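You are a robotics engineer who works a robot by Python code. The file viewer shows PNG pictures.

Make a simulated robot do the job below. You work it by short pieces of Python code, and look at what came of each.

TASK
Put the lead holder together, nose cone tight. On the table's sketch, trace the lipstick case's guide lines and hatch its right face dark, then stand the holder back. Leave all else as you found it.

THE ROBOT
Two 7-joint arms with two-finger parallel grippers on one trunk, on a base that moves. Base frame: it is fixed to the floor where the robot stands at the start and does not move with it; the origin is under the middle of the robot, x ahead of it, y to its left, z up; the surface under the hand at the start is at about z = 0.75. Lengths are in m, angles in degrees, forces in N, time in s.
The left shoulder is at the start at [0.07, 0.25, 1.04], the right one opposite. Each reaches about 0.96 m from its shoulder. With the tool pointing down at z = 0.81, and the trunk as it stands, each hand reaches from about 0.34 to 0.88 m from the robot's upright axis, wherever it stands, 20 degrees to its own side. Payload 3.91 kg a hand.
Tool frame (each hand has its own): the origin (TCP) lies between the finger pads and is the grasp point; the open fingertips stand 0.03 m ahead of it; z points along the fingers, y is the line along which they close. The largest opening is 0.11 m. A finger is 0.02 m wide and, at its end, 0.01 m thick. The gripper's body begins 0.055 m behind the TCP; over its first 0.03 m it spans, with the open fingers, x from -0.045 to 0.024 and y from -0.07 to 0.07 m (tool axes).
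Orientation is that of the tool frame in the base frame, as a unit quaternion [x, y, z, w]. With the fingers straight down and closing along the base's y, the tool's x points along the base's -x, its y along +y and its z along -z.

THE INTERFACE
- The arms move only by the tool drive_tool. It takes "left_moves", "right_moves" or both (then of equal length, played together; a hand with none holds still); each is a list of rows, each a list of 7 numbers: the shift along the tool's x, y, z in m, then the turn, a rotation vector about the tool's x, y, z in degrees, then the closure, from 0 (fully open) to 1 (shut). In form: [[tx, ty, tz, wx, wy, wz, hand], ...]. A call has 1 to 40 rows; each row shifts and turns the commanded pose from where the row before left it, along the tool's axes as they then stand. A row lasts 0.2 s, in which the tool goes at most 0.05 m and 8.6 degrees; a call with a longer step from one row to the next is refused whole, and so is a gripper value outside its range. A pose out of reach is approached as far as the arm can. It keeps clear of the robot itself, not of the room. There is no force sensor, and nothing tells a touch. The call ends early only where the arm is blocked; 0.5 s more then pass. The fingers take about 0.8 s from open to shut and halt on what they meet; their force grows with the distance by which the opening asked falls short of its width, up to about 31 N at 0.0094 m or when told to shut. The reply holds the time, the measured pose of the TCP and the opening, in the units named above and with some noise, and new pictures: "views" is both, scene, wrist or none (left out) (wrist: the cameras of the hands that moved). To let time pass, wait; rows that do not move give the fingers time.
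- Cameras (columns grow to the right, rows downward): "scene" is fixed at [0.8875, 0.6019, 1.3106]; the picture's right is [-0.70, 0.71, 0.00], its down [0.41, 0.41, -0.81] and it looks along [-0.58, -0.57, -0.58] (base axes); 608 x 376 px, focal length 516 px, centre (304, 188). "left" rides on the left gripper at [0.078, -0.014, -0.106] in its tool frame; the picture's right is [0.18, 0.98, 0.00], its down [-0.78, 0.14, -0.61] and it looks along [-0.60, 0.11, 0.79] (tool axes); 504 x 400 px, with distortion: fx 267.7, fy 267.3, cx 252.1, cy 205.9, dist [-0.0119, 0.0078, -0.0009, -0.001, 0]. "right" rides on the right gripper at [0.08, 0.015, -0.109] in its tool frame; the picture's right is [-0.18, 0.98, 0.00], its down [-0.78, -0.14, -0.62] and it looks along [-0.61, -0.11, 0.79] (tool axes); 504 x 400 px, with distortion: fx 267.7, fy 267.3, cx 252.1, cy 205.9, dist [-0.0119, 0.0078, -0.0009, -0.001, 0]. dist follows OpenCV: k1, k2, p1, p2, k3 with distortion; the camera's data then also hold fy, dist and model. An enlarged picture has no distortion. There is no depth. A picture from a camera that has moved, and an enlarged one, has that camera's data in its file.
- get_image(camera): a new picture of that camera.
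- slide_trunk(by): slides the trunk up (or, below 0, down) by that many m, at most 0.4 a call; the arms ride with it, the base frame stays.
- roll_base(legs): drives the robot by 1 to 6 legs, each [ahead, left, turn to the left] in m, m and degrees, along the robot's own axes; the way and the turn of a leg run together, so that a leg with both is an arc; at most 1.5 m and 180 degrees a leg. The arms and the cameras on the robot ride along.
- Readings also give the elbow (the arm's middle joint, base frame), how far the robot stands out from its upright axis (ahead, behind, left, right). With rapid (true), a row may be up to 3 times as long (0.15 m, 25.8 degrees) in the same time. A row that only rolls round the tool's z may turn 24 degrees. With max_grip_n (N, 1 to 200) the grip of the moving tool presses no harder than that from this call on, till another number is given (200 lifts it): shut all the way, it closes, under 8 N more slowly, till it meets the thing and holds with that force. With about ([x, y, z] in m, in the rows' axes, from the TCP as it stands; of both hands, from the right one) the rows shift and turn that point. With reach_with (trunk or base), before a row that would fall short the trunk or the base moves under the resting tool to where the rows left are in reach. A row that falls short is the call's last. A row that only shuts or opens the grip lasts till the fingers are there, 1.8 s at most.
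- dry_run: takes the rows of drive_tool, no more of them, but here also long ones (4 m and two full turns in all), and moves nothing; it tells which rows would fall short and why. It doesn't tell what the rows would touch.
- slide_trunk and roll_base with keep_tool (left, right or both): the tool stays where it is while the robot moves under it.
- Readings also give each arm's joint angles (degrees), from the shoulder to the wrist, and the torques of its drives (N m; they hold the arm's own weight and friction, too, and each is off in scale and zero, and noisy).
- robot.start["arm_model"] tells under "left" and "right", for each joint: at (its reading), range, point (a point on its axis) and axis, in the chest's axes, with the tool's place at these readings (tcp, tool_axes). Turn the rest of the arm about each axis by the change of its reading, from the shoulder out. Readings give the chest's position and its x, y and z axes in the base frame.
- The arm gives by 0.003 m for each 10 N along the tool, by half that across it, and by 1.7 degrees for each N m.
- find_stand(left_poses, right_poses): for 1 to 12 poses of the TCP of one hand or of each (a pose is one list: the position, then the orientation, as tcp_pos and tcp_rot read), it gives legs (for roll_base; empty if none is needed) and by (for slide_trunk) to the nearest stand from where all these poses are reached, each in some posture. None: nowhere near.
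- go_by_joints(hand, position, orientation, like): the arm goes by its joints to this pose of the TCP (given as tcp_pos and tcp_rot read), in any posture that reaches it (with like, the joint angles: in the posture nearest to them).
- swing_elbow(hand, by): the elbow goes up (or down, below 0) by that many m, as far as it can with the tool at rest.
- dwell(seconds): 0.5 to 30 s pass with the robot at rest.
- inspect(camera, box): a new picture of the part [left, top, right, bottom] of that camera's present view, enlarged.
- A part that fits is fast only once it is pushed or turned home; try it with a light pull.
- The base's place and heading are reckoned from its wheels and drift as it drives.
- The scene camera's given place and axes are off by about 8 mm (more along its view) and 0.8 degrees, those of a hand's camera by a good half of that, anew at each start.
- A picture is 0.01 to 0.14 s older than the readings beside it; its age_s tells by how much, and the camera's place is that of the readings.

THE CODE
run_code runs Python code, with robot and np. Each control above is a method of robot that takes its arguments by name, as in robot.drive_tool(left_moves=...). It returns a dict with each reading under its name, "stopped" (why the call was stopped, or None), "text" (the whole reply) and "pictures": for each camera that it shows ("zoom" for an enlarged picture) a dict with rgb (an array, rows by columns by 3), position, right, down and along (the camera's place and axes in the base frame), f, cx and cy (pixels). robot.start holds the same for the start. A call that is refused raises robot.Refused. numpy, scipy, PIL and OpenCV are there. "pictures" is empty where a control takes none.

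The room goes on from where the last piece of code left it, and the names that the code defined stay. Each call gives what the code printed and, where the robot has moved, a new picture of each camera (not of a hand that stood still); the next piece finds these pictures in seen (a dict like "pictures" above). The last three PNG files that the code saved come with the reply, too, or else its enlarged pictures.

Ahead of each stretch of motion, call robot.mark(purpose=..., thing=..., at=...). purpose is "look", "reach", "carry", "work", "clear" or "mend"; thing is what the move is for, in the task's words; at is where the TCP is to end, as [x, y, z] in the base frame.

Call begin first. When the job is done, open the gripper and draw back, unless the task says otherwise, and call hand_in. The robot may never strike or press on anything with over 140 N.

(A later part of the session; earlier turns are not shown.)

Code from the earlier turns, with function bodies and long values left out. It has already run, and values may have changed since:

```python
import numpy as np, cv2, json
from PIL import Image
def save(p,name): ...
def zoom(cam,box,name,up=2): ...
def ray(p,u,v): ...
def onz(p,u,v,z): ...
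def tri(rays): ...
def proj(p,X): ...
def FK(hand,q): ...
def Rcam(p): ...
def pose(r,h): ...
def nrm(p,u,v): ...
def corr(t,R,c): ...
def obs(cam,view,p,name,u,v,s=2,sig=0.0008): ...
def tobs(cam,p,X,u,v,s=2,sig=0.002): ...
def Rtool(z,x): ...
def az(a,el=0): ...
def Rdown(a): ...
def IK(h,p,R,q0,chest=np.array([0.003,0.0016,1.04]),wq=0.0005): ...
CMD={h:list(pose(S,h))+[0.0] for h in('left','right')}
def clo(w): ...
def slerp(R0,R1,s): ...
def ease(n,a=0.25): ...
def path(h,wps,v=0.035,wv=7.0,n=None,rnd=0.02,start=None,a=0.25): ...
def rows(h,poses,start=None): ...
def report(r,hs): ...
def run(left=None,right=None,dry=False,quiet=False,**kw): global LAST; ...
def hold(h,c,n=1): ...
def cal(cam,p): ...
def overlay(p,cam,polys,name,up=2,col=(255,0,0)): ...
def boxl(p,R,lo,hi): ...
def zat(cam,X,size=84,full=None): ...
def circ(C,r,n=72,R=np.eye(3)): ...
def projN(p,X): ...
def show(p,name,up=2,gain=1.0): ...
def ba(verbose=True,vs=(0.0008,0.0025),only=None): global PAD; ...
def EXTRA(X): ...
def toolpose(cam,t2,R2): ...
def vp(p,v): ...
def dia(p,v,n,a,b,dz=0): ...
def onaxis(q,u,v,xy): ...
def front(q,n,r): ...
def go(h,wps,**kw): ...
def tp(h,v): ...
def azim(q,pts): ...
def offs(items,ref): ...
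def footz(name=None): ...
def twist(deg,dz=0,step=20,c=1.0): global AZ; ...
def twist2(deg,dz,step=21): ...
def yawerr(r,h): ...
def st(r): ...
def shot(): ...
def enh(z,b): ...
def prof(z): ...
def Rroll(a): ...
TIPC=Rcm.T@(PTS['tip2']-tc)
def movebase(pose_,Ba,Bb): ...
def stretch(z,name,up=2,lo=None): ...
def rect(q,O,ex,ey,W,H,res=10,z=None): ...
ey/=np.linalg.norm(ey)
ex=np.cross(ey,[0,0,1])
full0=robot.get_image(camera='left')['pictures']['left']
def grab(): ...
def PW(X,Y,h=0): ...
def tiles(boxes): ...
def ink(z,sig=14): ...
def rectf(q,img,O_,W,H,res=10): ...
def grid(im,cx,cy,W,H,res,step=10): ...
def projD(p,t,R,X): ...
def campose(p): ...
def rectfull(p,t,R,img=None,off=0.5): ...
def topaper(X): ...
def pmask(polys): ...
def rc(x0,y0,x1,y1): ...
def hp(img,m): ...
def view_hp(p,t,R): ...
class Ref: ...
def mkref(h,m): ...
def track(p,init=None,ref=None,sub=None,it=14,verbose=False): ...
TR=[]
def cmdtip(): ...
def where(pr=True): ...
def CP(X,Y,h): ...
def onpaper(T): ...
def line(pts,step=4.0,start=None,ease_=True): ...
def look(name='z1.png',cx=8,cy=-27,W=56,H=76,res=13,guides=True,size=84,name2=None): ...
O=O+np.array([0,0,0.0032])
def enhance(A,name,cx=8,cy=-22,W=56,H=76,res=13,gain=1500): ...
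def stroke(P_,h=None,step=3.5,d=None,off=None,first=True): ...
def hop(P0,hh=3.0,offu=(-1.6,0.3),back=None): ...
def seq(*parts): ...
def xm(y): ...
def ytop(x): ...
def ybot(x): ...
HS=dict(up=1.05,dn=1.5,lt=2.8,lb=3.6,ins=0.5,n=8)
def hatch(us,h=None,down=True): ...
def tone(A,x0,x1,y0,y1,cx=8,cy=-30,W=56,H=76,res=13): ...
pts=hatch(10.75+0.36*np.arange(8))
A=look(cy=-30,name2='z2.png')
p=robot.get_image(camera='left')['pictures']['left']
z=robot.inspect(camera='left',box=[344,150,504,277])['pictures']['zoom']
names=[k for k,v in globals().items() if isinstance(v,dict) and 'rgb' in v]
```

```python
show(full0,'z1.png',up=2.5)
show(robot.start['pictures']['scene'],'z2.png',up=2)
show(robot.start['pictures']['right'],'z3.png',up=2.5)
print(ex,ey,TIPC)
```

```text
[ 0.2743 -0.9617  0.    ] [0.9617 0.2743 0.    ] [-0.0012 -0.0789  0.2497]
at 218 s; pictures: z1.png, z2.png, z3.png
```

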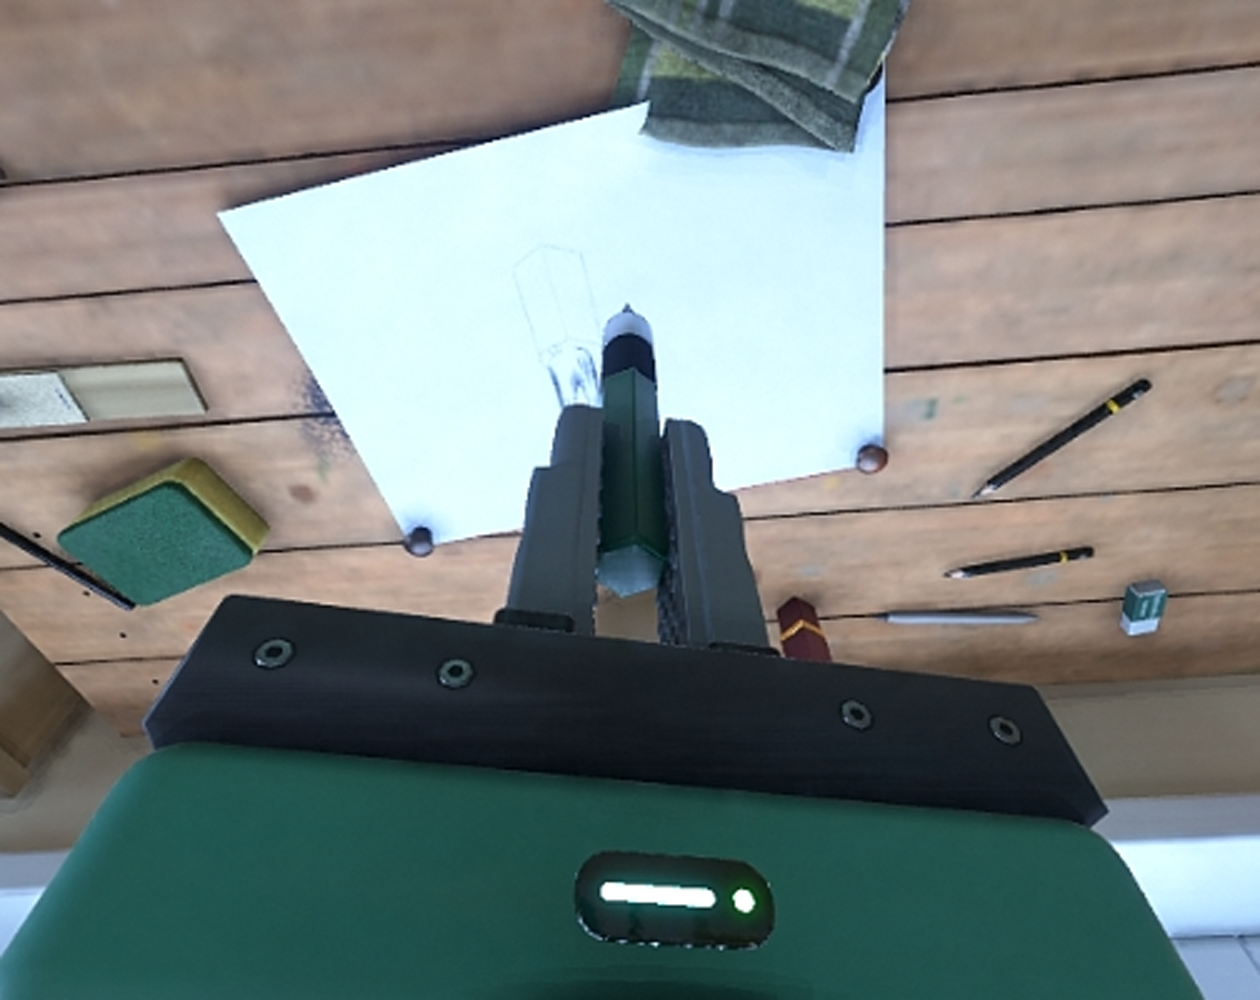

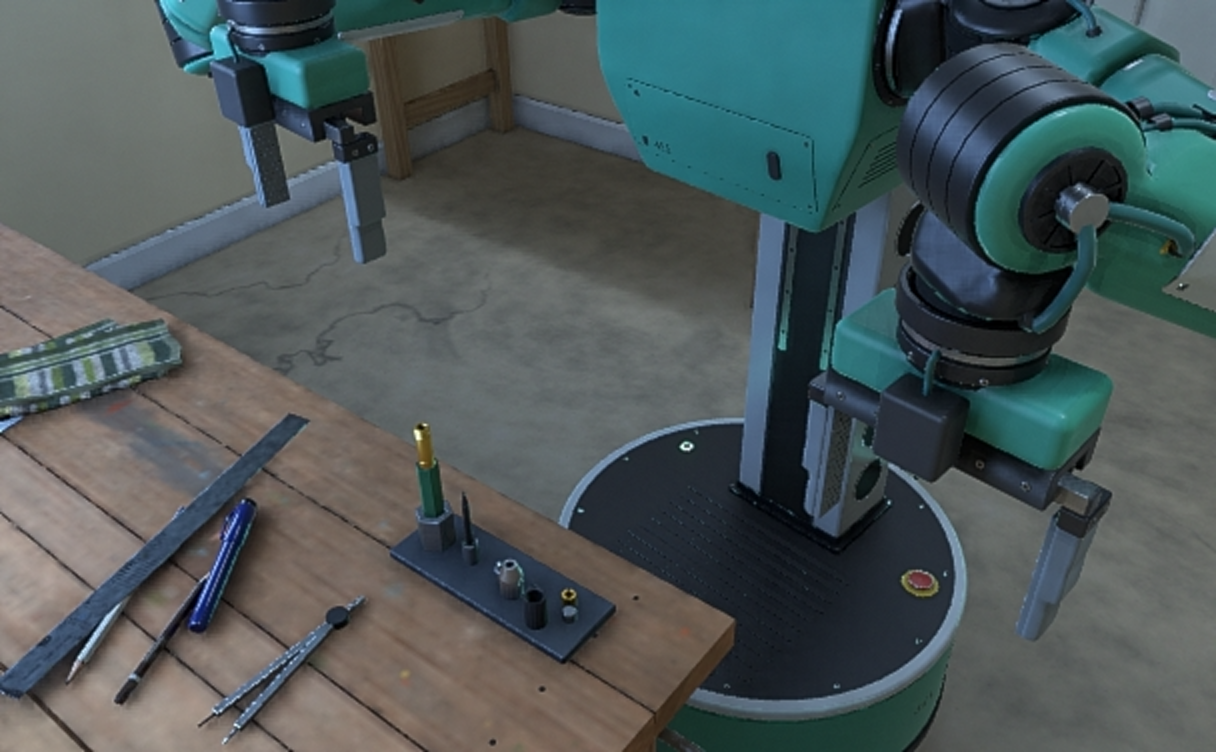

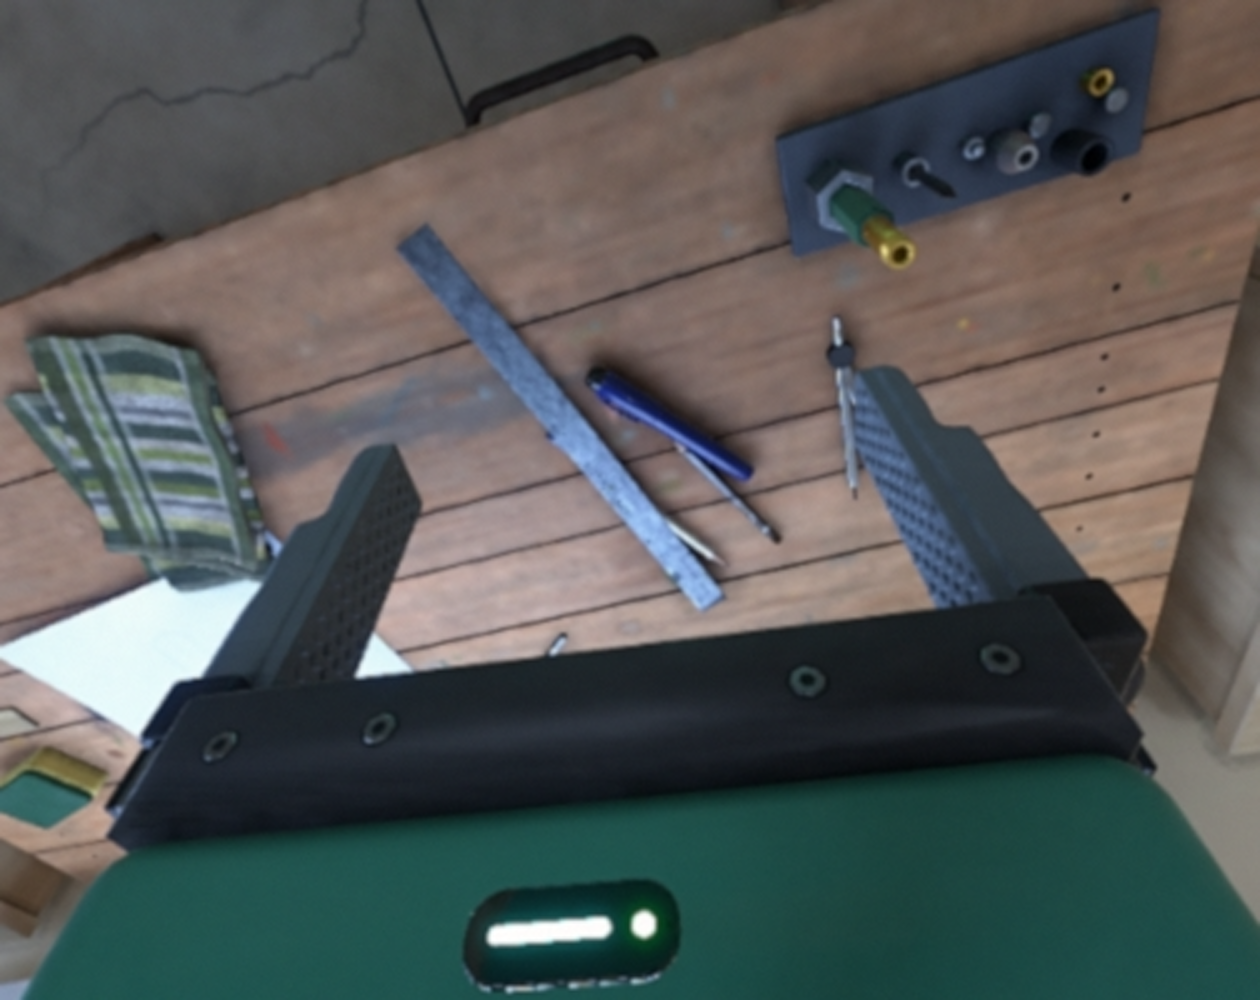

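```python
print(O)
def rectD(T,cx,cy,W,H,res,h=0):
    u=(np.arange(int(W*res))+.5)/res-W/2+cx; v=H/2-(np.arange(int(H*res))+.5)/res+cy
    U,V=np.meshgrid(u,v); X=O+np.outer(U.ravel()/1000,ex)+np.outer(V.ravel()/1000,ey)+[0,0,h/1000]
    uv=projD(T['p'],T['t'],T['R'],X).astype(np.float32)-0.5
    return cv2.remap(np.asarray(T['p']['rgb']),uv[:,0].reshape(U.shape),uv[:,1].reshape(U.shape),cv2.INTER_CUBIC)
def gridc(im,cx,cy,W,H,res,st=50):
    im=im.copy()
    for x in range(int(np.ceil((cx-W/2)/st))*st,int(cx+W/2),st):
        X=int((x-cx+W/2)*res); cv2.line(im,(X,0),(X,12),(255,0,0),1); cv2.putText(im,str(x),(X+2,22),0,0.4,(255,0,0),1)
    for y in range(int(np.ceil((cy-H/2)/st))*st,int(cy+H/2),st):
        Y=int((cy+H/2-y)*res); cv2.line(im,(0,Y),(12,Y),(255,0,0),1); cv2.putText(im,str(y),(14,Y+4),0,0.4,(255,0,0),1)
    return im
Image.fromarray(gridc(rectD(TR[-1],0,0,440,340,2.5),0,0,440,340,2.5)).save('z1.png')
Image.fromarray(gridc(rectD(TR[-3],0,0,440,340,2.5),0,0,440,340,2.5)).save('z2.png')
sA=np.asarray(robot.start['pictures']['scene']['rgb']); sB=np.asarray(robot.get_image(camera='scene')['pictures']['scene']['rgb'])
Image.fromarray(cv2.resize(np.vstack([sA[145:235,0:120],sB[145:235,0:120]]),None,fx=6,fy=6,interpolation=cv2.INTER_CUBIC)).save('z3.png')
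t0,R0=campose(full0)
from scipy.optimize import least_squares
def bp(p,t,R,uv,h=0):
    f=lambda x:(projD(p,t,R,PW(x[0],x[1],h)[None])[0]-uv)
    return least_squares(f,[0,0]).x
e=bp(full0,t0,R0,np.array([1143,608])/2.5,6); print('eraser',e,PW(*e))
for nm,uv in dict(cNR=(217,212),cFR=(412,548),cNL=(885,70),cFL=(884,468)).items(): print(nm,bp(full0,t0,R0,np.array(uv)/2.5).round(0))
```

```text
[ 0.8927 -0.4052  0.7547]
eraser [-321.6237  262.3334] [ 1.0567 -0.0239  0.7547]
cNR [ 148. -108.]
cFR [147. 101.]
cNL [-150.  -94.]
cFL [-149.  107.]
at 218 s; pictures: z1.png, z2.png, z3.png
```

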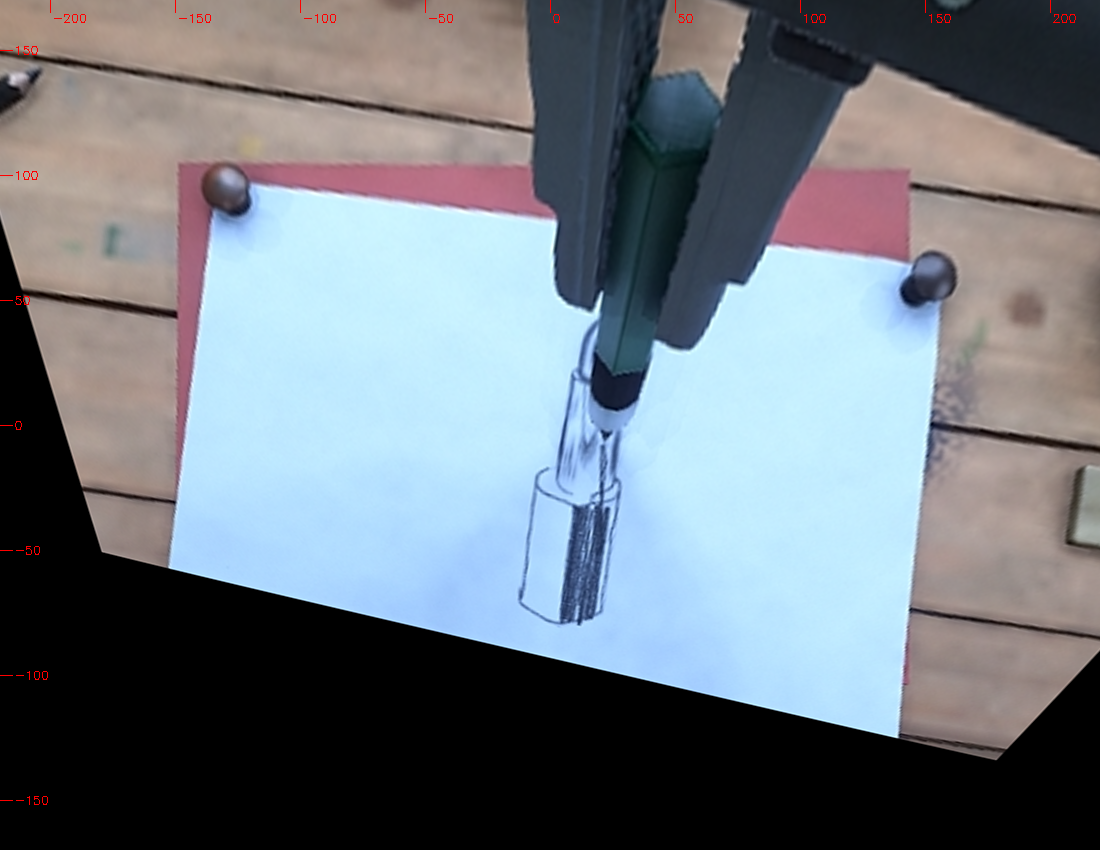

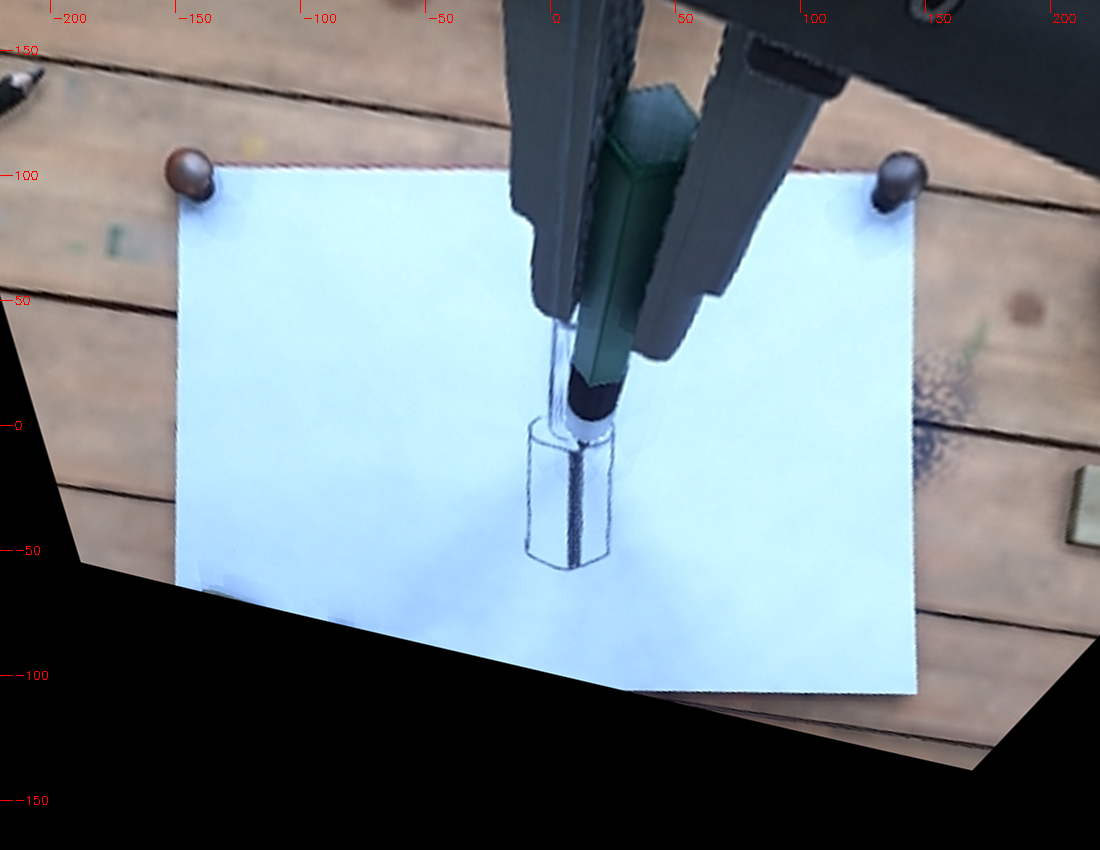

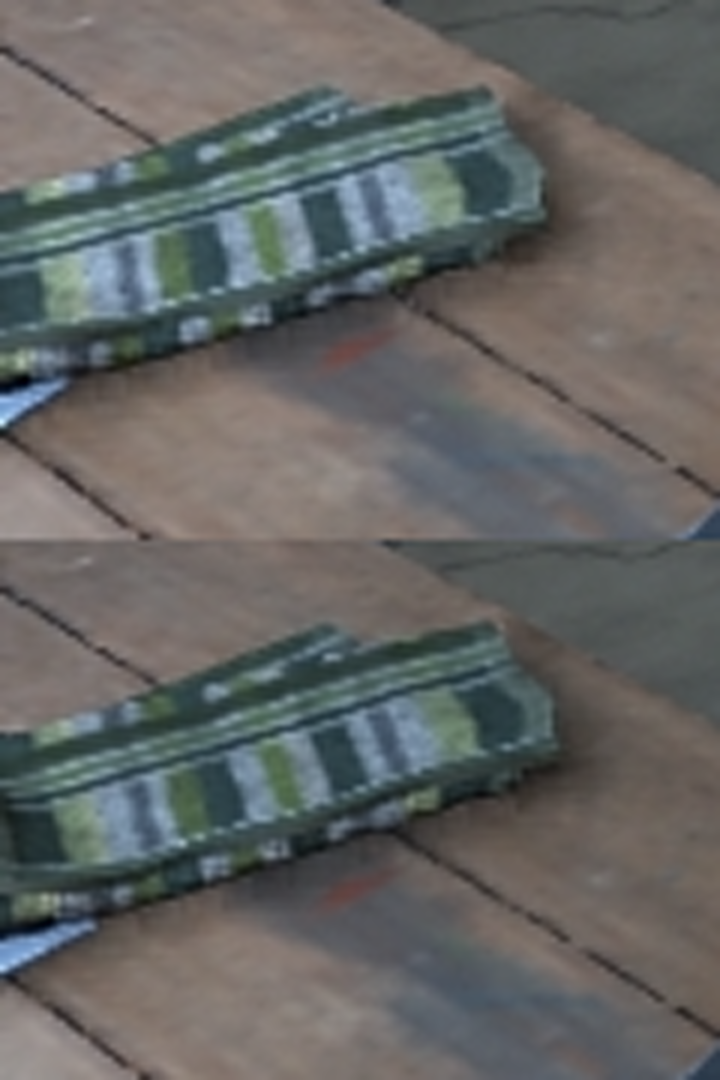

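```python
def sheetpts(T,guess=None,res=4):
    """edge points of the white sheet in table (paper0) coords, near the guessed rectangle"""
    W,H=400,330; im=rectD(T,0,0,W,H,res).astype(np.float32); b=im[...,2]-0.5*im[...,0]
    th,tx,ty=guess or (0,0,0); c,s=np.cos(np.radians(th)),np.sin(np.radians(th)); M=np.array([[c,-s],[s,c]])
    out=[]
    from scipy.ndimage import map_coordinates as mc
    for nm,P0,Tn,N,rng in (('far',(0,103),(1,0),(0,1),(-120,120)),('left',(-149,0),(0,1),(-1,0),(-50,75)),('right',(147,0),(0,1),(1,0),(-100,75)),('near',(0,-107),(1,0),(0,-1),(0,140))):
        for a in np.arange(rng[0],rng[1],4.):
            d=np.arange(-8,8,0.25); Q=(np.array(P0)+a*np.array(Tn)+np.outer(d,N))@M.T+[tx,ty]
            v=mc(im[...,2],[(H/2-Q[:,1])*res-.5,(Q[:,0]+W/2)*res-.5],order=1); g=mc(b,[(H/2-Q[:,1])*res-.5,(Q[:,0]+W/2)*res-.5],order=1)
            if v[:6].min()<215 or v.min()<20 or g[:6].mean()-g[-6:].mean()<40: continue
            mid=(v[:6].mean()+v[-6:].mean())/2; k=np.argmax(v<mid)
            if k<2: continue
            f=(v[k-1]-mid)/(v[k-1]-v[k]); out.append((nm,Q[k-1]+(Q[k]-Q[k-1])*f))
    return out
def fitsheet(T,guess=(0,0,0),pr=True):
    E=sheetpts(T,guess)
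    def f(x):
        c,s=np.cos(np.radians(x[0])),np.sin(np.radians(x[0])); r=[]
        for nm,q in E:
            u=c*(q[0]-x[1])+s*(q[1]-x[2]); v=-s*(q[0]-x[1])+c*(q[1]-x[2])
            r.append({'far':v-105,'near':-v-105,'left':-u-x[3]/2,'right':u-x[3]/2}[nm])
        return np.array(r+[0.01*(x[3]-296)])
    s=least_squares(f,list(guess)+[296],loss='soft_l1',f_scale=0.3)
    if pr: print({k:sum(n==k for n,_ in E) for k in('far','left','right','near')},s.x.round(2),np.abs(s.fun).mean().round(2))
    return s.x[:3]
for i in list(range(0,len(TR)-1)):
    print(i,TR[i]['cmd'].round(0),end=' '); 
    try: fitsheet(TR[i])
    except Exception as e: print(e)
SH=fitsheet(TR[-1],(-6,3,-22))
```

```text
0 [42. -2. 15.] {'far': 37, 'left': 30, 'right': 44, 'near': 3} [  0.01  -1.96  -2.86 294.38] 0.34
1 [ 10. -11.   3.] {'far': 32, 'left': 30, 'right': 44, 'near': 16} [  0.22  -1.87  -2.21 294.44] 0.43
2 [ 11. -10.   1.] {'far': 32, 'left': 31, 'right': 44, 'near': 17} [  0.23  -1.88  -2.21 294.36] 0.43
3 [ 11. -10.   0.] {'far': 32, 'left': 30, 'right': 44, 'near': 16} [  0.23  -1.88  -2.26 294.31] 0.44
4 [ 10. -59.   0.] {'far': 32, 'left': 31, 'right': 44, 'near': 30} [  0.56  -1.84  -0.94 294.36] 0.66
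5 [ -8. -50.   0.] {'far': 27, 'left': 31, 'right': 43, 'near': 30} [  0.46  -1.84  -1.1  294.25] 0.69
6 [ -8. -51.  -1.] {'far': 27, 'left': 31, 'right': 44, 'near': 32} [  0.48  -1.79  -1.07 294.36] 0.72
7 [ -8. -51.  -2.] {'far': 27, 'left': 31, 'right': 44, 'near': 30} [  0.48  -1.8   -1.14 294.24] 0.75
8 [ -8. -34.  -2.] {'far': 29, 'left': 30, 'right': 44, 'near': 31} [  0.31  -1.86  -1.51 294.35] 0.57
9 [-8.  0. -2.] {'far': 34, 'left': 31, 'right': 44, 'near': 15} [  0.1   -1.9   -2.43 294.42] 0.45
10 [ 0.  4. -2.] {'far': 36, 'left': 31, 'right': 44, 'near': 7} [ -0.02  -1.93  -2.61 294.36] 0.41
11 [ 12. -12.  -2.] {'far': 33, 'left': 30, 'right': 44, 'near': 15} [  0.2   -1.86  -2.14 294.35] 0.45
12 [22.  4. -2.] {'far': 36, 'left': 29, 'right': 44, 'near': 2} [ -0.28  -1.92  -3.03 294.42] 0.38
13 [ 15. -12.  -2.] {'far': 33, 'left': 31, 'right': 43, 'near': 15} [  0.    -1.82  -2.37 294.52] 0.39
14 [ 25. -55.  -2.] {'far': 32, 'left': 31, 'right': 44, 'near': 29} [  0.28  -1.84  -1.39 294.49] 0.64
15 [  5. -61.  -2.] {'far': 31, 'left': 30, 'right': 44, 'near': 29} [  0.36  -1.82  -1.29 294.37] 0.65
16 [  5. -61.  -2.] {'far': 31, 'left': 30, 'right': 44, 'near': 27} [  0.35  -1.82  -1.37 294.36] 0.62
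17 [-12. -51.  -2.] {'far': 25, 'left': 31, 'right': 43, 'near': 29} [  0.24  -1.82  -1.44 294.38] 0.66
18 [  9. -60.   1.] {'far': 32, 'left': 31, 'right': 43, 'near': 25} [  0.22  -1.89  -1.59 294.31] 0.55
19 [ 9. -8. -2.] {'far': 33, 'left': 31, 'right': 44, 'near': 18} [ -0.01  -1.89  -2.54 294.47] 0.45
20 [12. -8. -2.] {'far': 33, 'left': 30, 'right': 44, 'near': 18} [  0.01  -1.9   -2.45 294.42] 0.44
21 [14. -7. -2.] {'far': 32, 'left': 31, 'right': 44, 'near': 18} [  0.01  -1.87  -2.43 294.5 ] 0.39
22 [20. -5. -2.] {'far': 33, 'left': 30, 'right': 44, 'near': 14} [  0.33  -2.02  -1.17 294.07] 0.42
{'far': 39, 'left': 32, 'right': 40, 'near': 0} [ -6.64   0.56 -23.17 295.44] 0.27
at 218 s; pictures: none, as the robot has not moved
```

```python
C0=np.array([-1.9,-2.5])
def d2t(P,S):
    c,s=np.cos(np.radians(S[0])),np.sin(np.radians(S[0])); return (np.array(P,float)-C0)@np.array([[c,-s],[s,c]]).T+S[1:]
def Rpress(a,pitch=60):
    a=np.radians(a);p_=np.radians(pitch); d=np.array([np.cos(a),np.sin(a),0])
    z=np.cos(p_)*d+[0,0,-np.sin(p_)]; x=-np.sin(p_)*d+[0,0,-np.cos(p_)]
    return np.c_[x,np.cross(z,x),z]
F0=np.array([105,-60.]); AZ=57
def PRESS(S,h,w=0.05):
    R=Rpress(AZ+S[0]); q=d2t(F0,S)
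    return [PW(q[0],q[1],h)-R@np.array([0.008,0,0.029]),R,clo(w)]
hov=PRESS(SH,12); print(hov[0])
via=[np.array([0.735,-0.535,0.87]),Rpress(28,32),clo(0.05)]
ps=go('right',[via,hov]); print(len(ps))
def cloud(P,pen=False):
    g=lambda a,b,c:np.array(np.meshgrid(a,b,c)).reshape(3,-1).T
    L=np.linspace
    pts=[g(L(-.01,.01,2),L(-.04,.04,5),L(-.055,.03,6)),g(L(-.045,.03,5),L(-.075,.075,9),L(-.13,-.055,5)),g(L(.05,.105,4),L(-.035,.035,4),L(-.14,-.08,4)),g(L(-.05,.05,5),L(-.05,.05,5),L(-.3,-.13,7))]
    if pen: pts.append(g([0],[0],L(0,.129,10)))
    return np.vstack(pts)@P[1].T+P[0]
from scipy.spatial import cKDTree
Lc=cKDTree(cloud(CP(22,-6,8),True))
print([ (round(Lc.query(cloud(p_))[0].min()*1000),round((cloud(p_)[:,2].min()-O[2])*1000)) for p_ in ps])
fin=PRESS((0,*C0),-3)
for xy in [(26,-60),(26,-5),(10,-62)]: print(xy,cKDTree(cloud(CP(*xy,-1.6),True)).query(cloud(fin))[0].min())
run(right=ps+[PRESS(SH,-3),PRESS((-3.3,-0.7,-13),-3),fin],dry=True)
```

```text
[ 0.8262 -0.5327  0.7958]
15
[(114, 65), (109, 64), (104, 63), (101, 62), (102, 63), (106, 64), (111, 66), (114, 68), (105, 67), (97, 64), (94, 49), (86, 34), (79, 21), (72, 13), (67, 10)]
(26, -60) 0.00938240216173374
(26, -5) 0.047020067576888286
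(10, -62) 0.019597106643238736
18 rows; every row is in reach
at 218 s; pictures: scene
```

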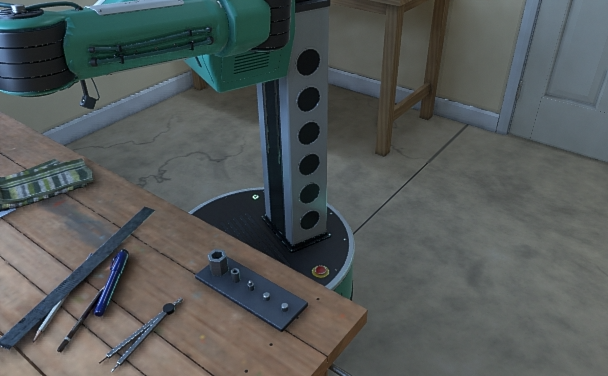

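```python
def cloud(P,pen=False):
    g=lambda a,b,c:np.array(np.meshgrid(a,b,c)).reshape(3,-1).T
    L=np.linspace; w=0.028 if pen else 0.04
    pts=[g(L(-.012,.012,2),L(-w,w,5),L(-.055,.03,9)),g(L(-.045,.03,7),L(-.075,.075,13),L(-.13,-.055,7)),g(L(.05,.105,4),L(-.035,.035,4),L(-.14,-.09,4)),g(L(-.05,.05,5),L(-.05,.05,5),L(-.3,-.13,9))]
    if pen: pts.append(g([0],[0],L(0,.129,14)))
    return np.vstack(pts)@P[1].T+P[0]
LT=cKDTree(np.vstack([cloud(CP(x,y,-1.6),True) for x in (10,26) for y in (-62,-35,-5)]))
for F in [(105,-60),(115,-60),(118,-70)]:
  for A_ in (57,70,85):
    o=[]
    for pit in (50,55,60):
        R=Rpress(A_,pit); P=[PW(*F,0)-R@np.array([0.008,0,0.029]),R]
        o.append(round(1000*LT.query(cloud(P))[0].min()))
    print(F,A_,o)
```

```text
(105, -60) 57 [34, 24, 12]
(105, -60) 70 [47, 35, 22]
(105, -60) 85 [59, 45, 31]
(115, -60) 57 [41, 31, 20]
(115, -60) 70 [55, 43, 29]
(115, -60) 85 [68, 54, 40]
(118, -70) 57 [50, 37, 24]
(118, -70) 70 [64, 49, 35]
(118, -70) 85 [74, 60, 46]
at 218 s; pictures: none, as the robot has not moved
```

```python
F0=np.array([110,-60.]); AZ=62
def PRESS(S,h,w=0.05):
    R=Rpress(AZ+S[0],52); q=d2t(F0,S)
    return [PW(q[0],q[1],h)-R@np.array([0.008,0,0.029]),R,clo(w)]
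hov=PRESS(SH,7)
via=[np.array([0.745,-0.54,0.865]),Rpress(32,28),clo(0.05)]
ps=go('right',[via,hov])
Lc=cKDTree(cloud(CP(22,-6,8),True))
print([ (round(Lc.query(cloud(p_))[0].min()*1000),round((cloud(p_)[:,2].min()-O[2])*1000)) for p_ in ps])
robot.mark(purpose='mend',thing='sketch sheet',at=[float(x) for x in hov[0]])
r=run(left=[CP(22.9,-6.2,0),CP(22.9,-7,3),CP(23.3,-7,7),CP(24,-7,9)],right=ps)
print(r['right_joint torques'],r['right_joint angles'],r['trunk travel left (down, up)'])
where()
pr=robot.get_image(camera='right')['pictures']['right']; show(pr,'z1.png',2); show(TR[-1]['p'],'z2.png',2)
```

```text
[(117, 65), (112, 63), (107, 61), (105, 60), (106, 59), (111, 59), (117, 59), (117, 59), (118, 58), (112, 54), (106, 45), (98, 29), (96, 16), (94, 7), (93, 4)]
left p [ 0.8941 -0.4277  0.8929] err mm [1.8 1.5 0.3] deg [0.   0.   0.28] w 0.0143 
   q [96.3, 16.8, -93.4, 61.7, 95.9, -91.2, 52.0] tau [29.47, -1.06, 9.15, -0.51, 0.13, -0.1, 0.06] elb [0.6827, -0.1197, 1.0749]
right p [ 0.8239 -0.5422  0.7891] err mm [-1.4 -0.9 -0.4] deg [-0.14 -0.01 -0.1 ] w 0.0501 
   q [81.9, 28.9, -91.2, 83.3, 95.6, -47.6, -20.2] tau [24.96, -0.69, 10.78, -1.12, 0.16, 0.78, 0.05] elb [0.4608, -0.8588, 0.9808]
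t 221.4 stopped None chest [0.1598, -0.3433, 1.035]
[24.96, -0.69, 10.78, -1.12, 0.16, 0.78, 0.05] [81.9, 28.9, -91.2, 83.3, 95.6, -47.6, -20.2] [-0.465, 0.475]
cmd [24. -7.  9.] tip [23.29 -5.87  9.22] d [-0.71  1.13  0.22] tilt [-0.05  0.22 -0.01] tau [29.47, -1.06, 9.15, -0.51] nom [25.6 -4.6 10.1]
at 221 s; pictures: scene, right, left, z1.png, z2.png
```

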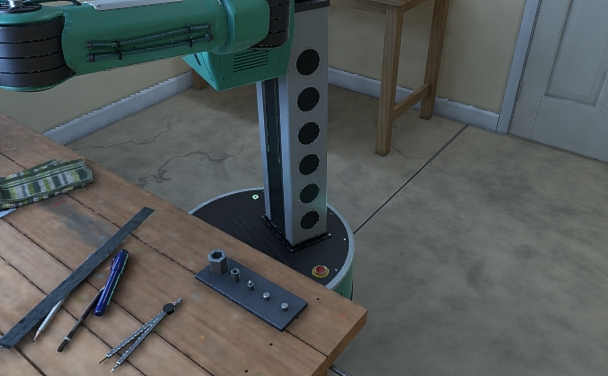

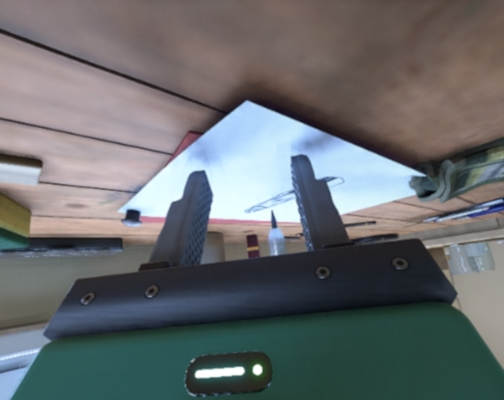

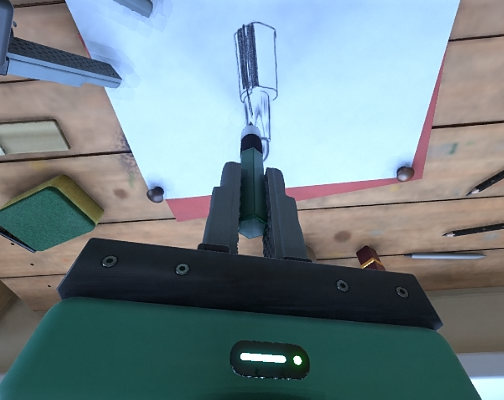

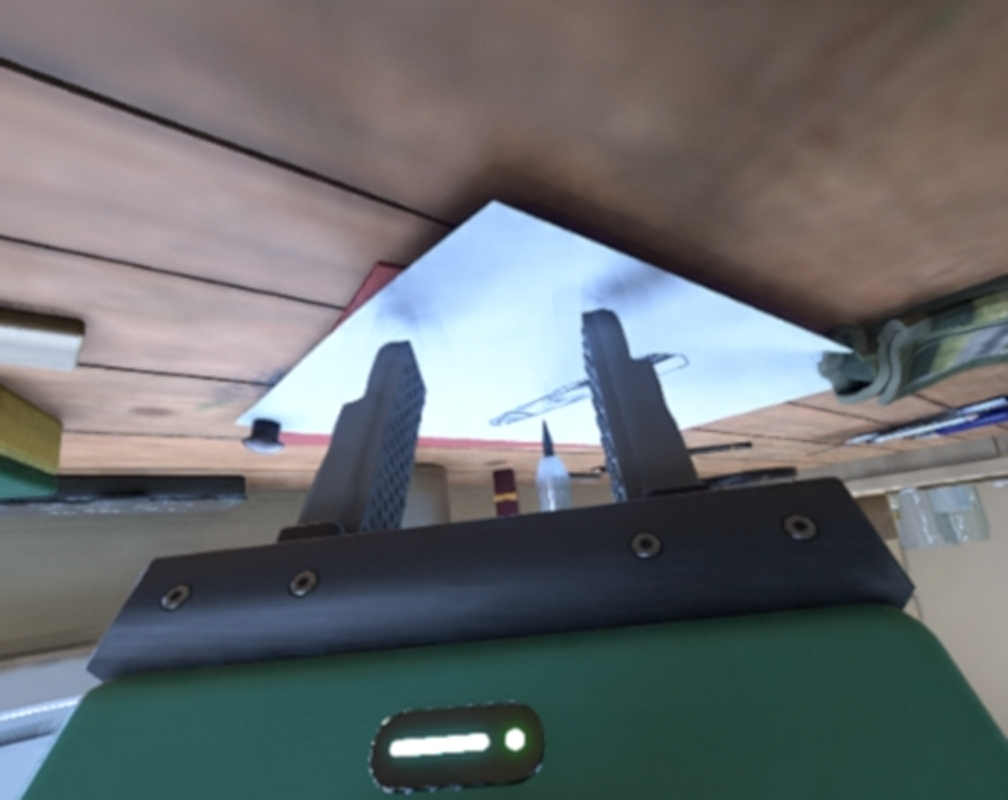

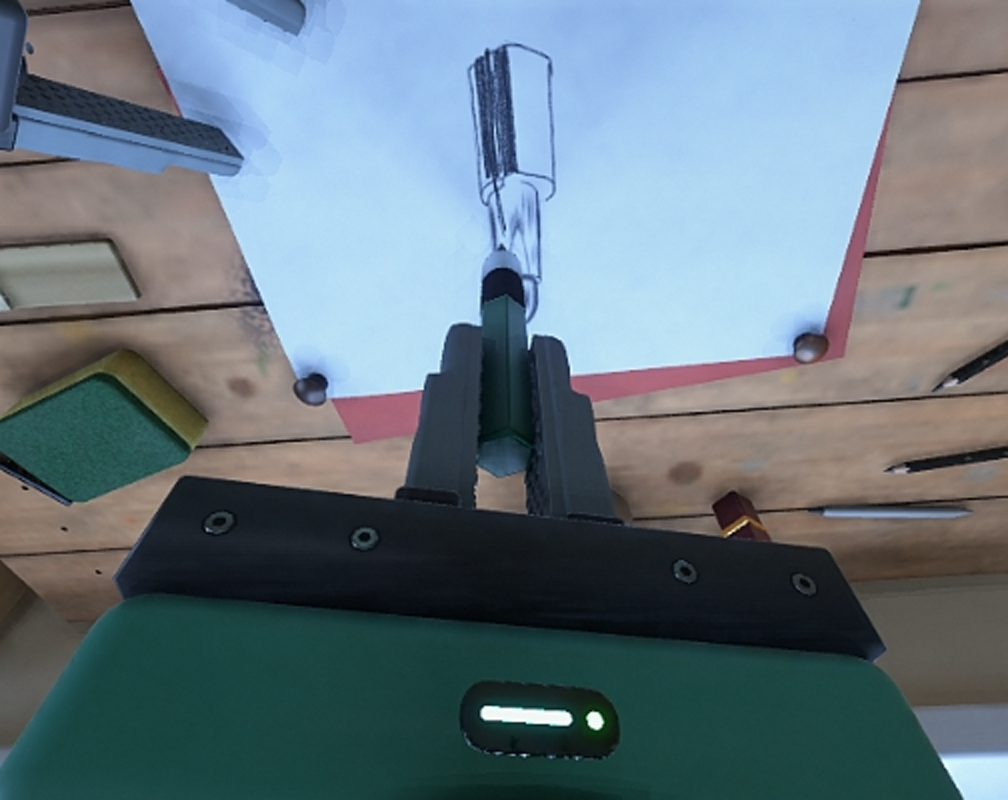

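```python
z=robot.inspect(camera='right',box=[150,95,260,182])['pictures']['zoom']; show(z,'z1.png',up=2)
z=robot.inspect(camera='right',box=[250,95,440,246])['pictures']['zoom']; show(z,'z2.png',up=2)
z=robot.inspect(camera='right',box=[100,160,190,231])['pictures']['zoom']; show(z,'z3.png',up=2)
```

```text
at 221 s; pictures: z1.png, z2.png, z3.png
```

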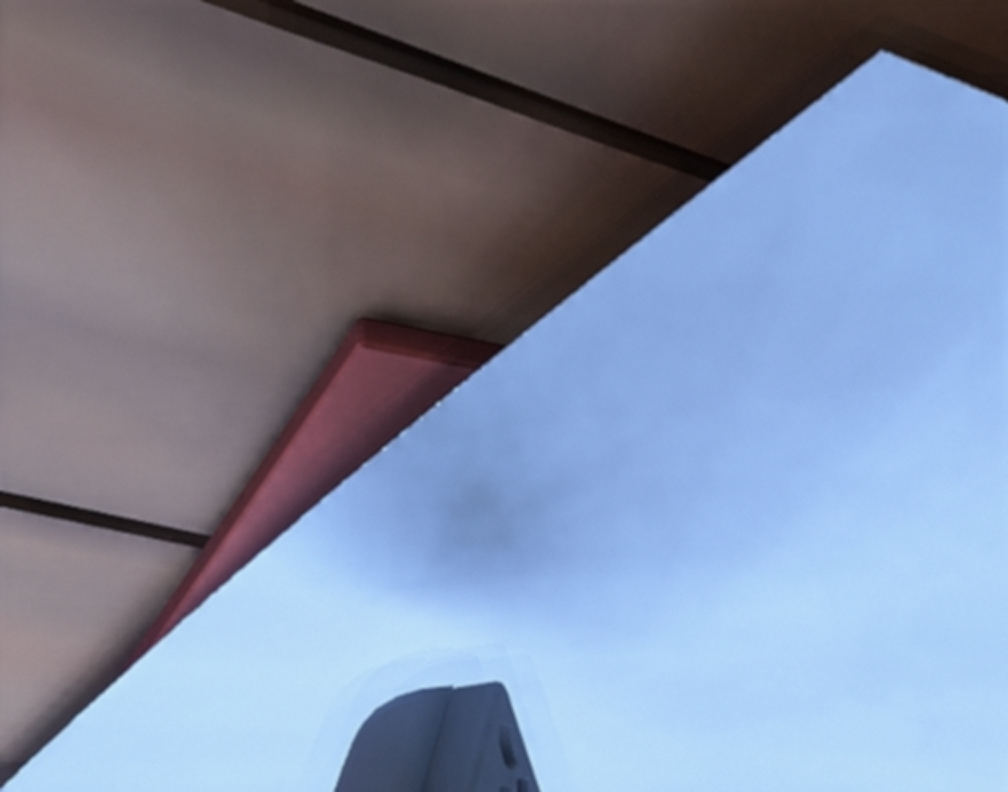

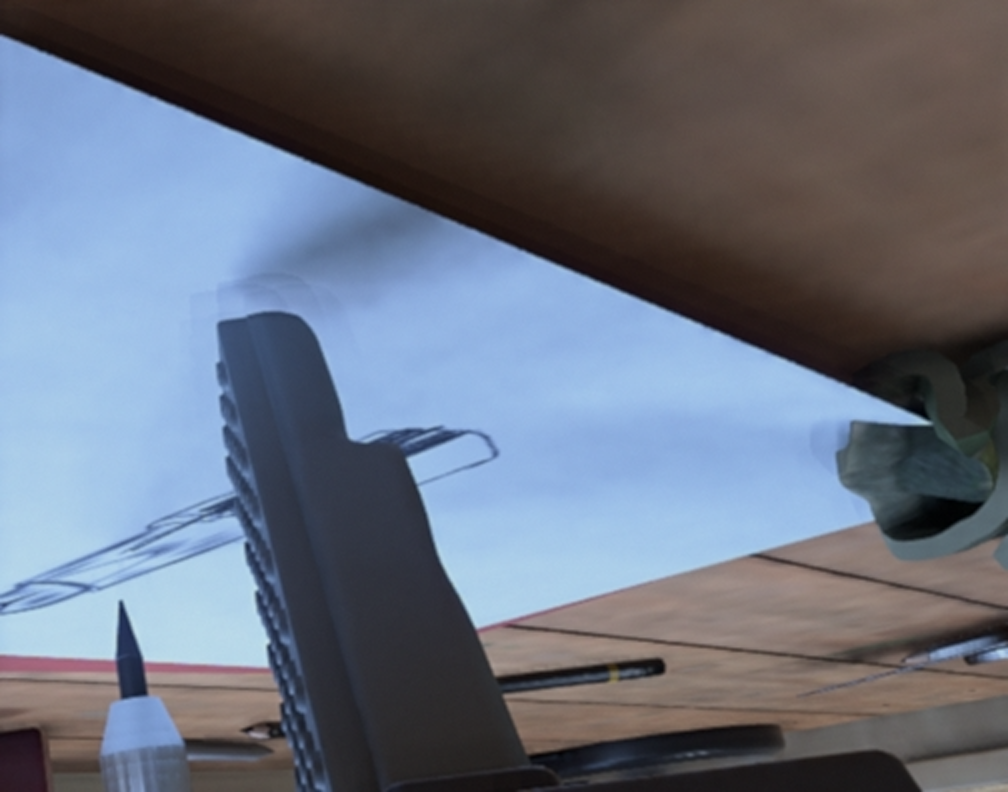

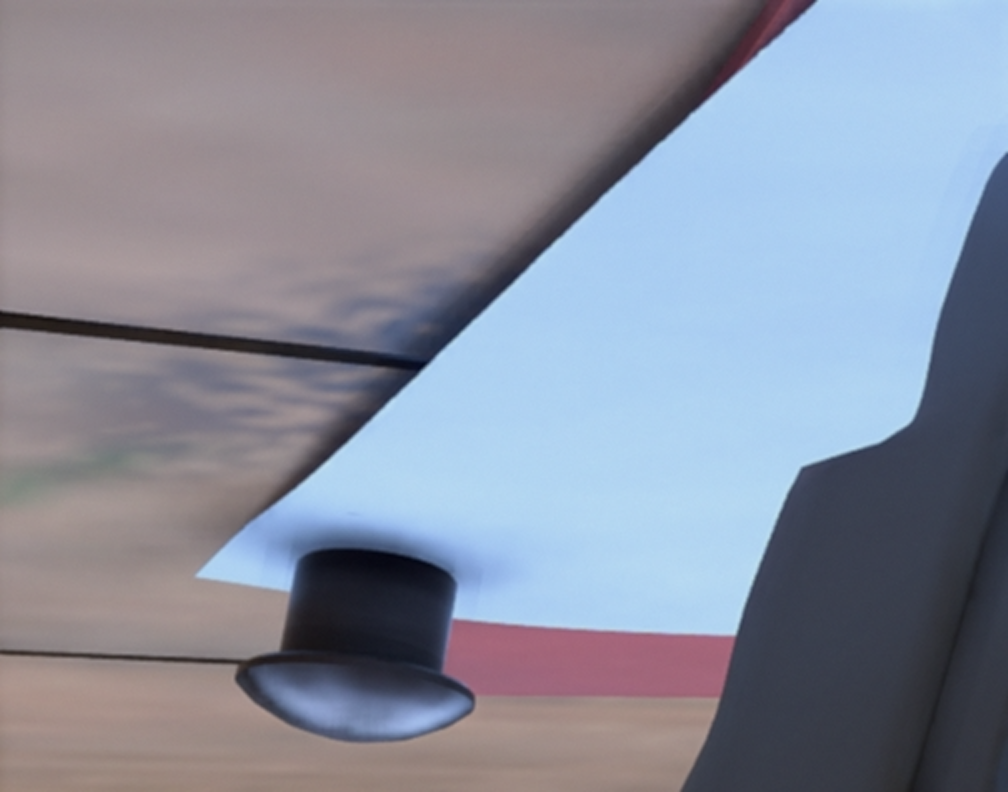

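```python
for F in [(106,-36),(108,-40)]:
  for A_ in (62,68,74):
    o=[]
    for pit in (48,50,52):
        R=Rpress(A_,pit); P=[PW(*F,0)-R@np.array([0.008,0,0.029]),R]
        o.append(round(1000*LT.query(cloud(P))[0].min()))
    print(F,A_,o)
T=TR[-1]
P=CMD['right']
im=cv2.resize(np.asarray(T['p']['rgb']).copy(),None,fx=4,fy=4,interpolation=cv2.INTER_CUBIC)
for sy in(-1,1):
  for x in(-.01,.01):
    for y in (.025,.035):
        X=P[0]+P[1]@np.array([x,sy*y,0.03]); u,v=projD(T['p'],T['t'],T['R'],X[None])[0]*4; cv2.circle(im,(int(u),int(v)),3,(255,0,0),-1); print(topaper(X).round(1),end='')
Image.fromarray(im[:500,:900]).save('z1.png')
```

```text
(106, -36) 62 [27, 23, 20]
(106, -36) 68 [35, 31, 28]
(106, -36) 74 [42, 39, 36]
(108, -40) 62 [31, 28, 24]
(108, -40) 68 [39, 35, 32]
(108, -40) 74 [46, 43, 40]
[115.  -65.9  17.3][122.7 -59.5  17.3][125.  -78.1   5. ][132.7 -71.7   5. ][ 76.4 -97.7  17.3][  68.6 -104.    17.3][  86.4 -109.8    5. ][  78.6 -116.2    5. ]
at 221 s; pictures: z1.png
```

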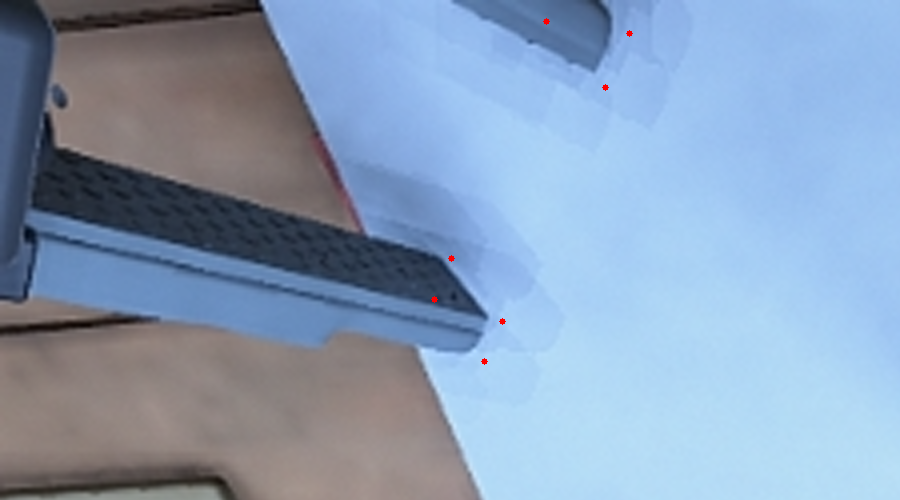

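```python
F0=np.array([105,-36.]); AZ=70
def PRESS(S,h,w=0.05):
    R=Rpress(AZ+S[0],50); q=d2t(F0,S)
    return [PW(q[0],q[1],h)-R@np.array([0.008,0,0.029]),R,clo(w)]
tg=PRESS(SH,0)
robot.mark(purpose='mend',thing='sketch sheet',at=[float(x) for x in tg[0]])
ps=go('right',[PRESS(SH,5)+[0.012],tg+[0.003]],wv=4)
r=run(right=ps)
z=robot.inspect(camera='right',box=[160,110,340,253])['pictures']['zoom']; show(z,'z1.png',up=2)
```

```text
right p [ 0.8486 -0.5343  0.7824] err mm [-0.5 -0.2  0.3] deg [ 0.19 -0.11 -0.19] w 0.0501 
   q [78.5, 24.9, -86.6, 74.1, 103.1, -51.3, -37.1] tau [25.19, -0.1, 9.33, -0.49, 0.39, 0.34, -0.05] elb [0.4743, -0.8385, 0.9601]
t 222.7 stopped None chest [0.1598, -0.3433, 1.035]
at 223 s; pictures: scene, right, z1.png
```

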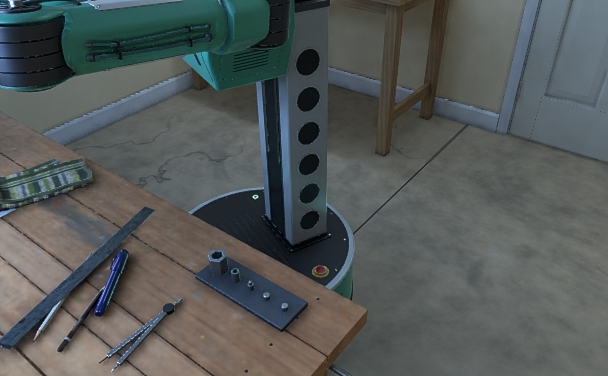

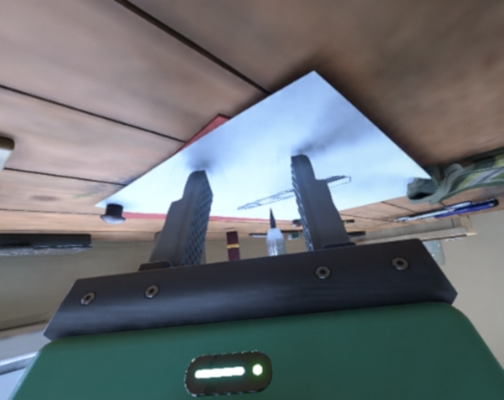

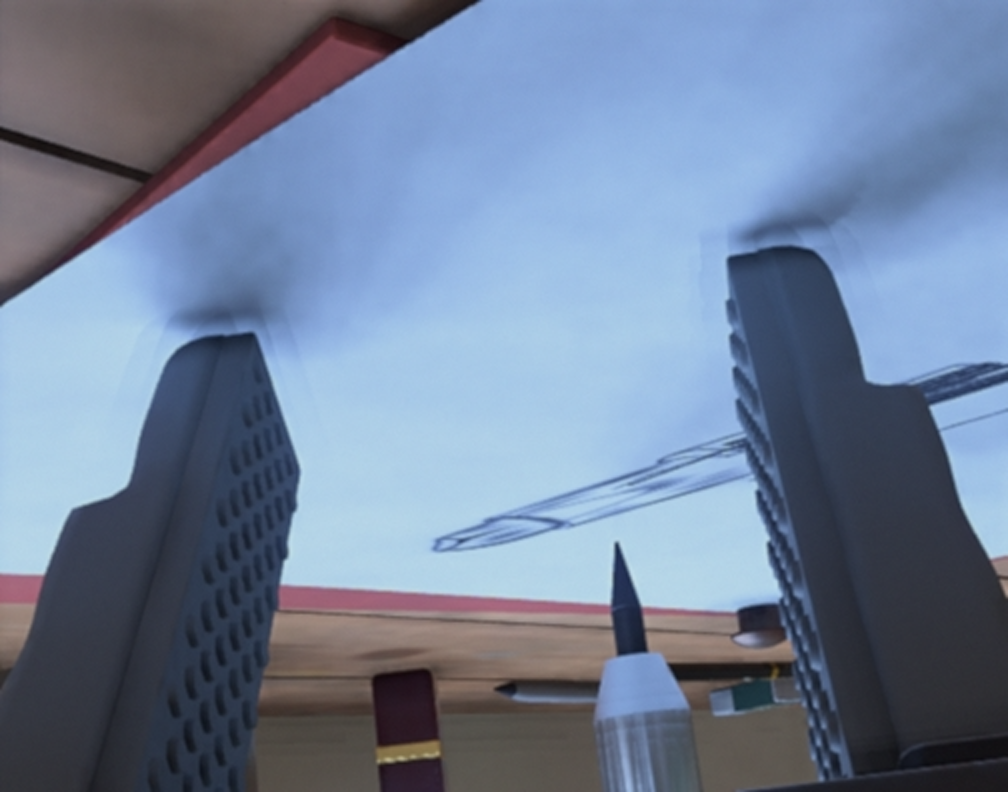

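```python
r=run(right=[PRESS(SH,h) for h in (-1.5,-3,-4.2,-5)])
z=robot.inspect(camera='right',box=[160,110,340,253])['pictures']['zoom']; show(z,'z1.png',up=2)
where(); SH2=fitsheet(TR[-1],tuple(SH))
```

```text
right p [ 0.8482 -0.5345  0.782 ] err mm [-0.9 -0.4  4.9] deg [ 0.59 -0.42 -0.36] w 0.0501 
   q [78.2, 25.0, -86.3, 74.1, 103.2, -51.0, -37.4] tau [18.44, 1.45, 4.45, -1.23, -0.26, -0.67, -0.19] elb [0.4742, -0.8392, 0.9622]
t 227.5 stopped None chest [0.1572, -0.3439, 1.0344]
cmd [24. -7.  9.] tip [22.64 -6.34 10.21] d [-1.36  0.66  1.21] tilt [-0.05  0.3   0.01] tau [29.19, -0.09, 9.68, -0.13] nom [23.1 -5.2  9.1]
{'far': 39, 'left': 32, 'right': 30, 'near': 0} [ -6.86   0.61 -23.07 295.36] 0.22
at 228 s; pictures: scene, z1.png
```

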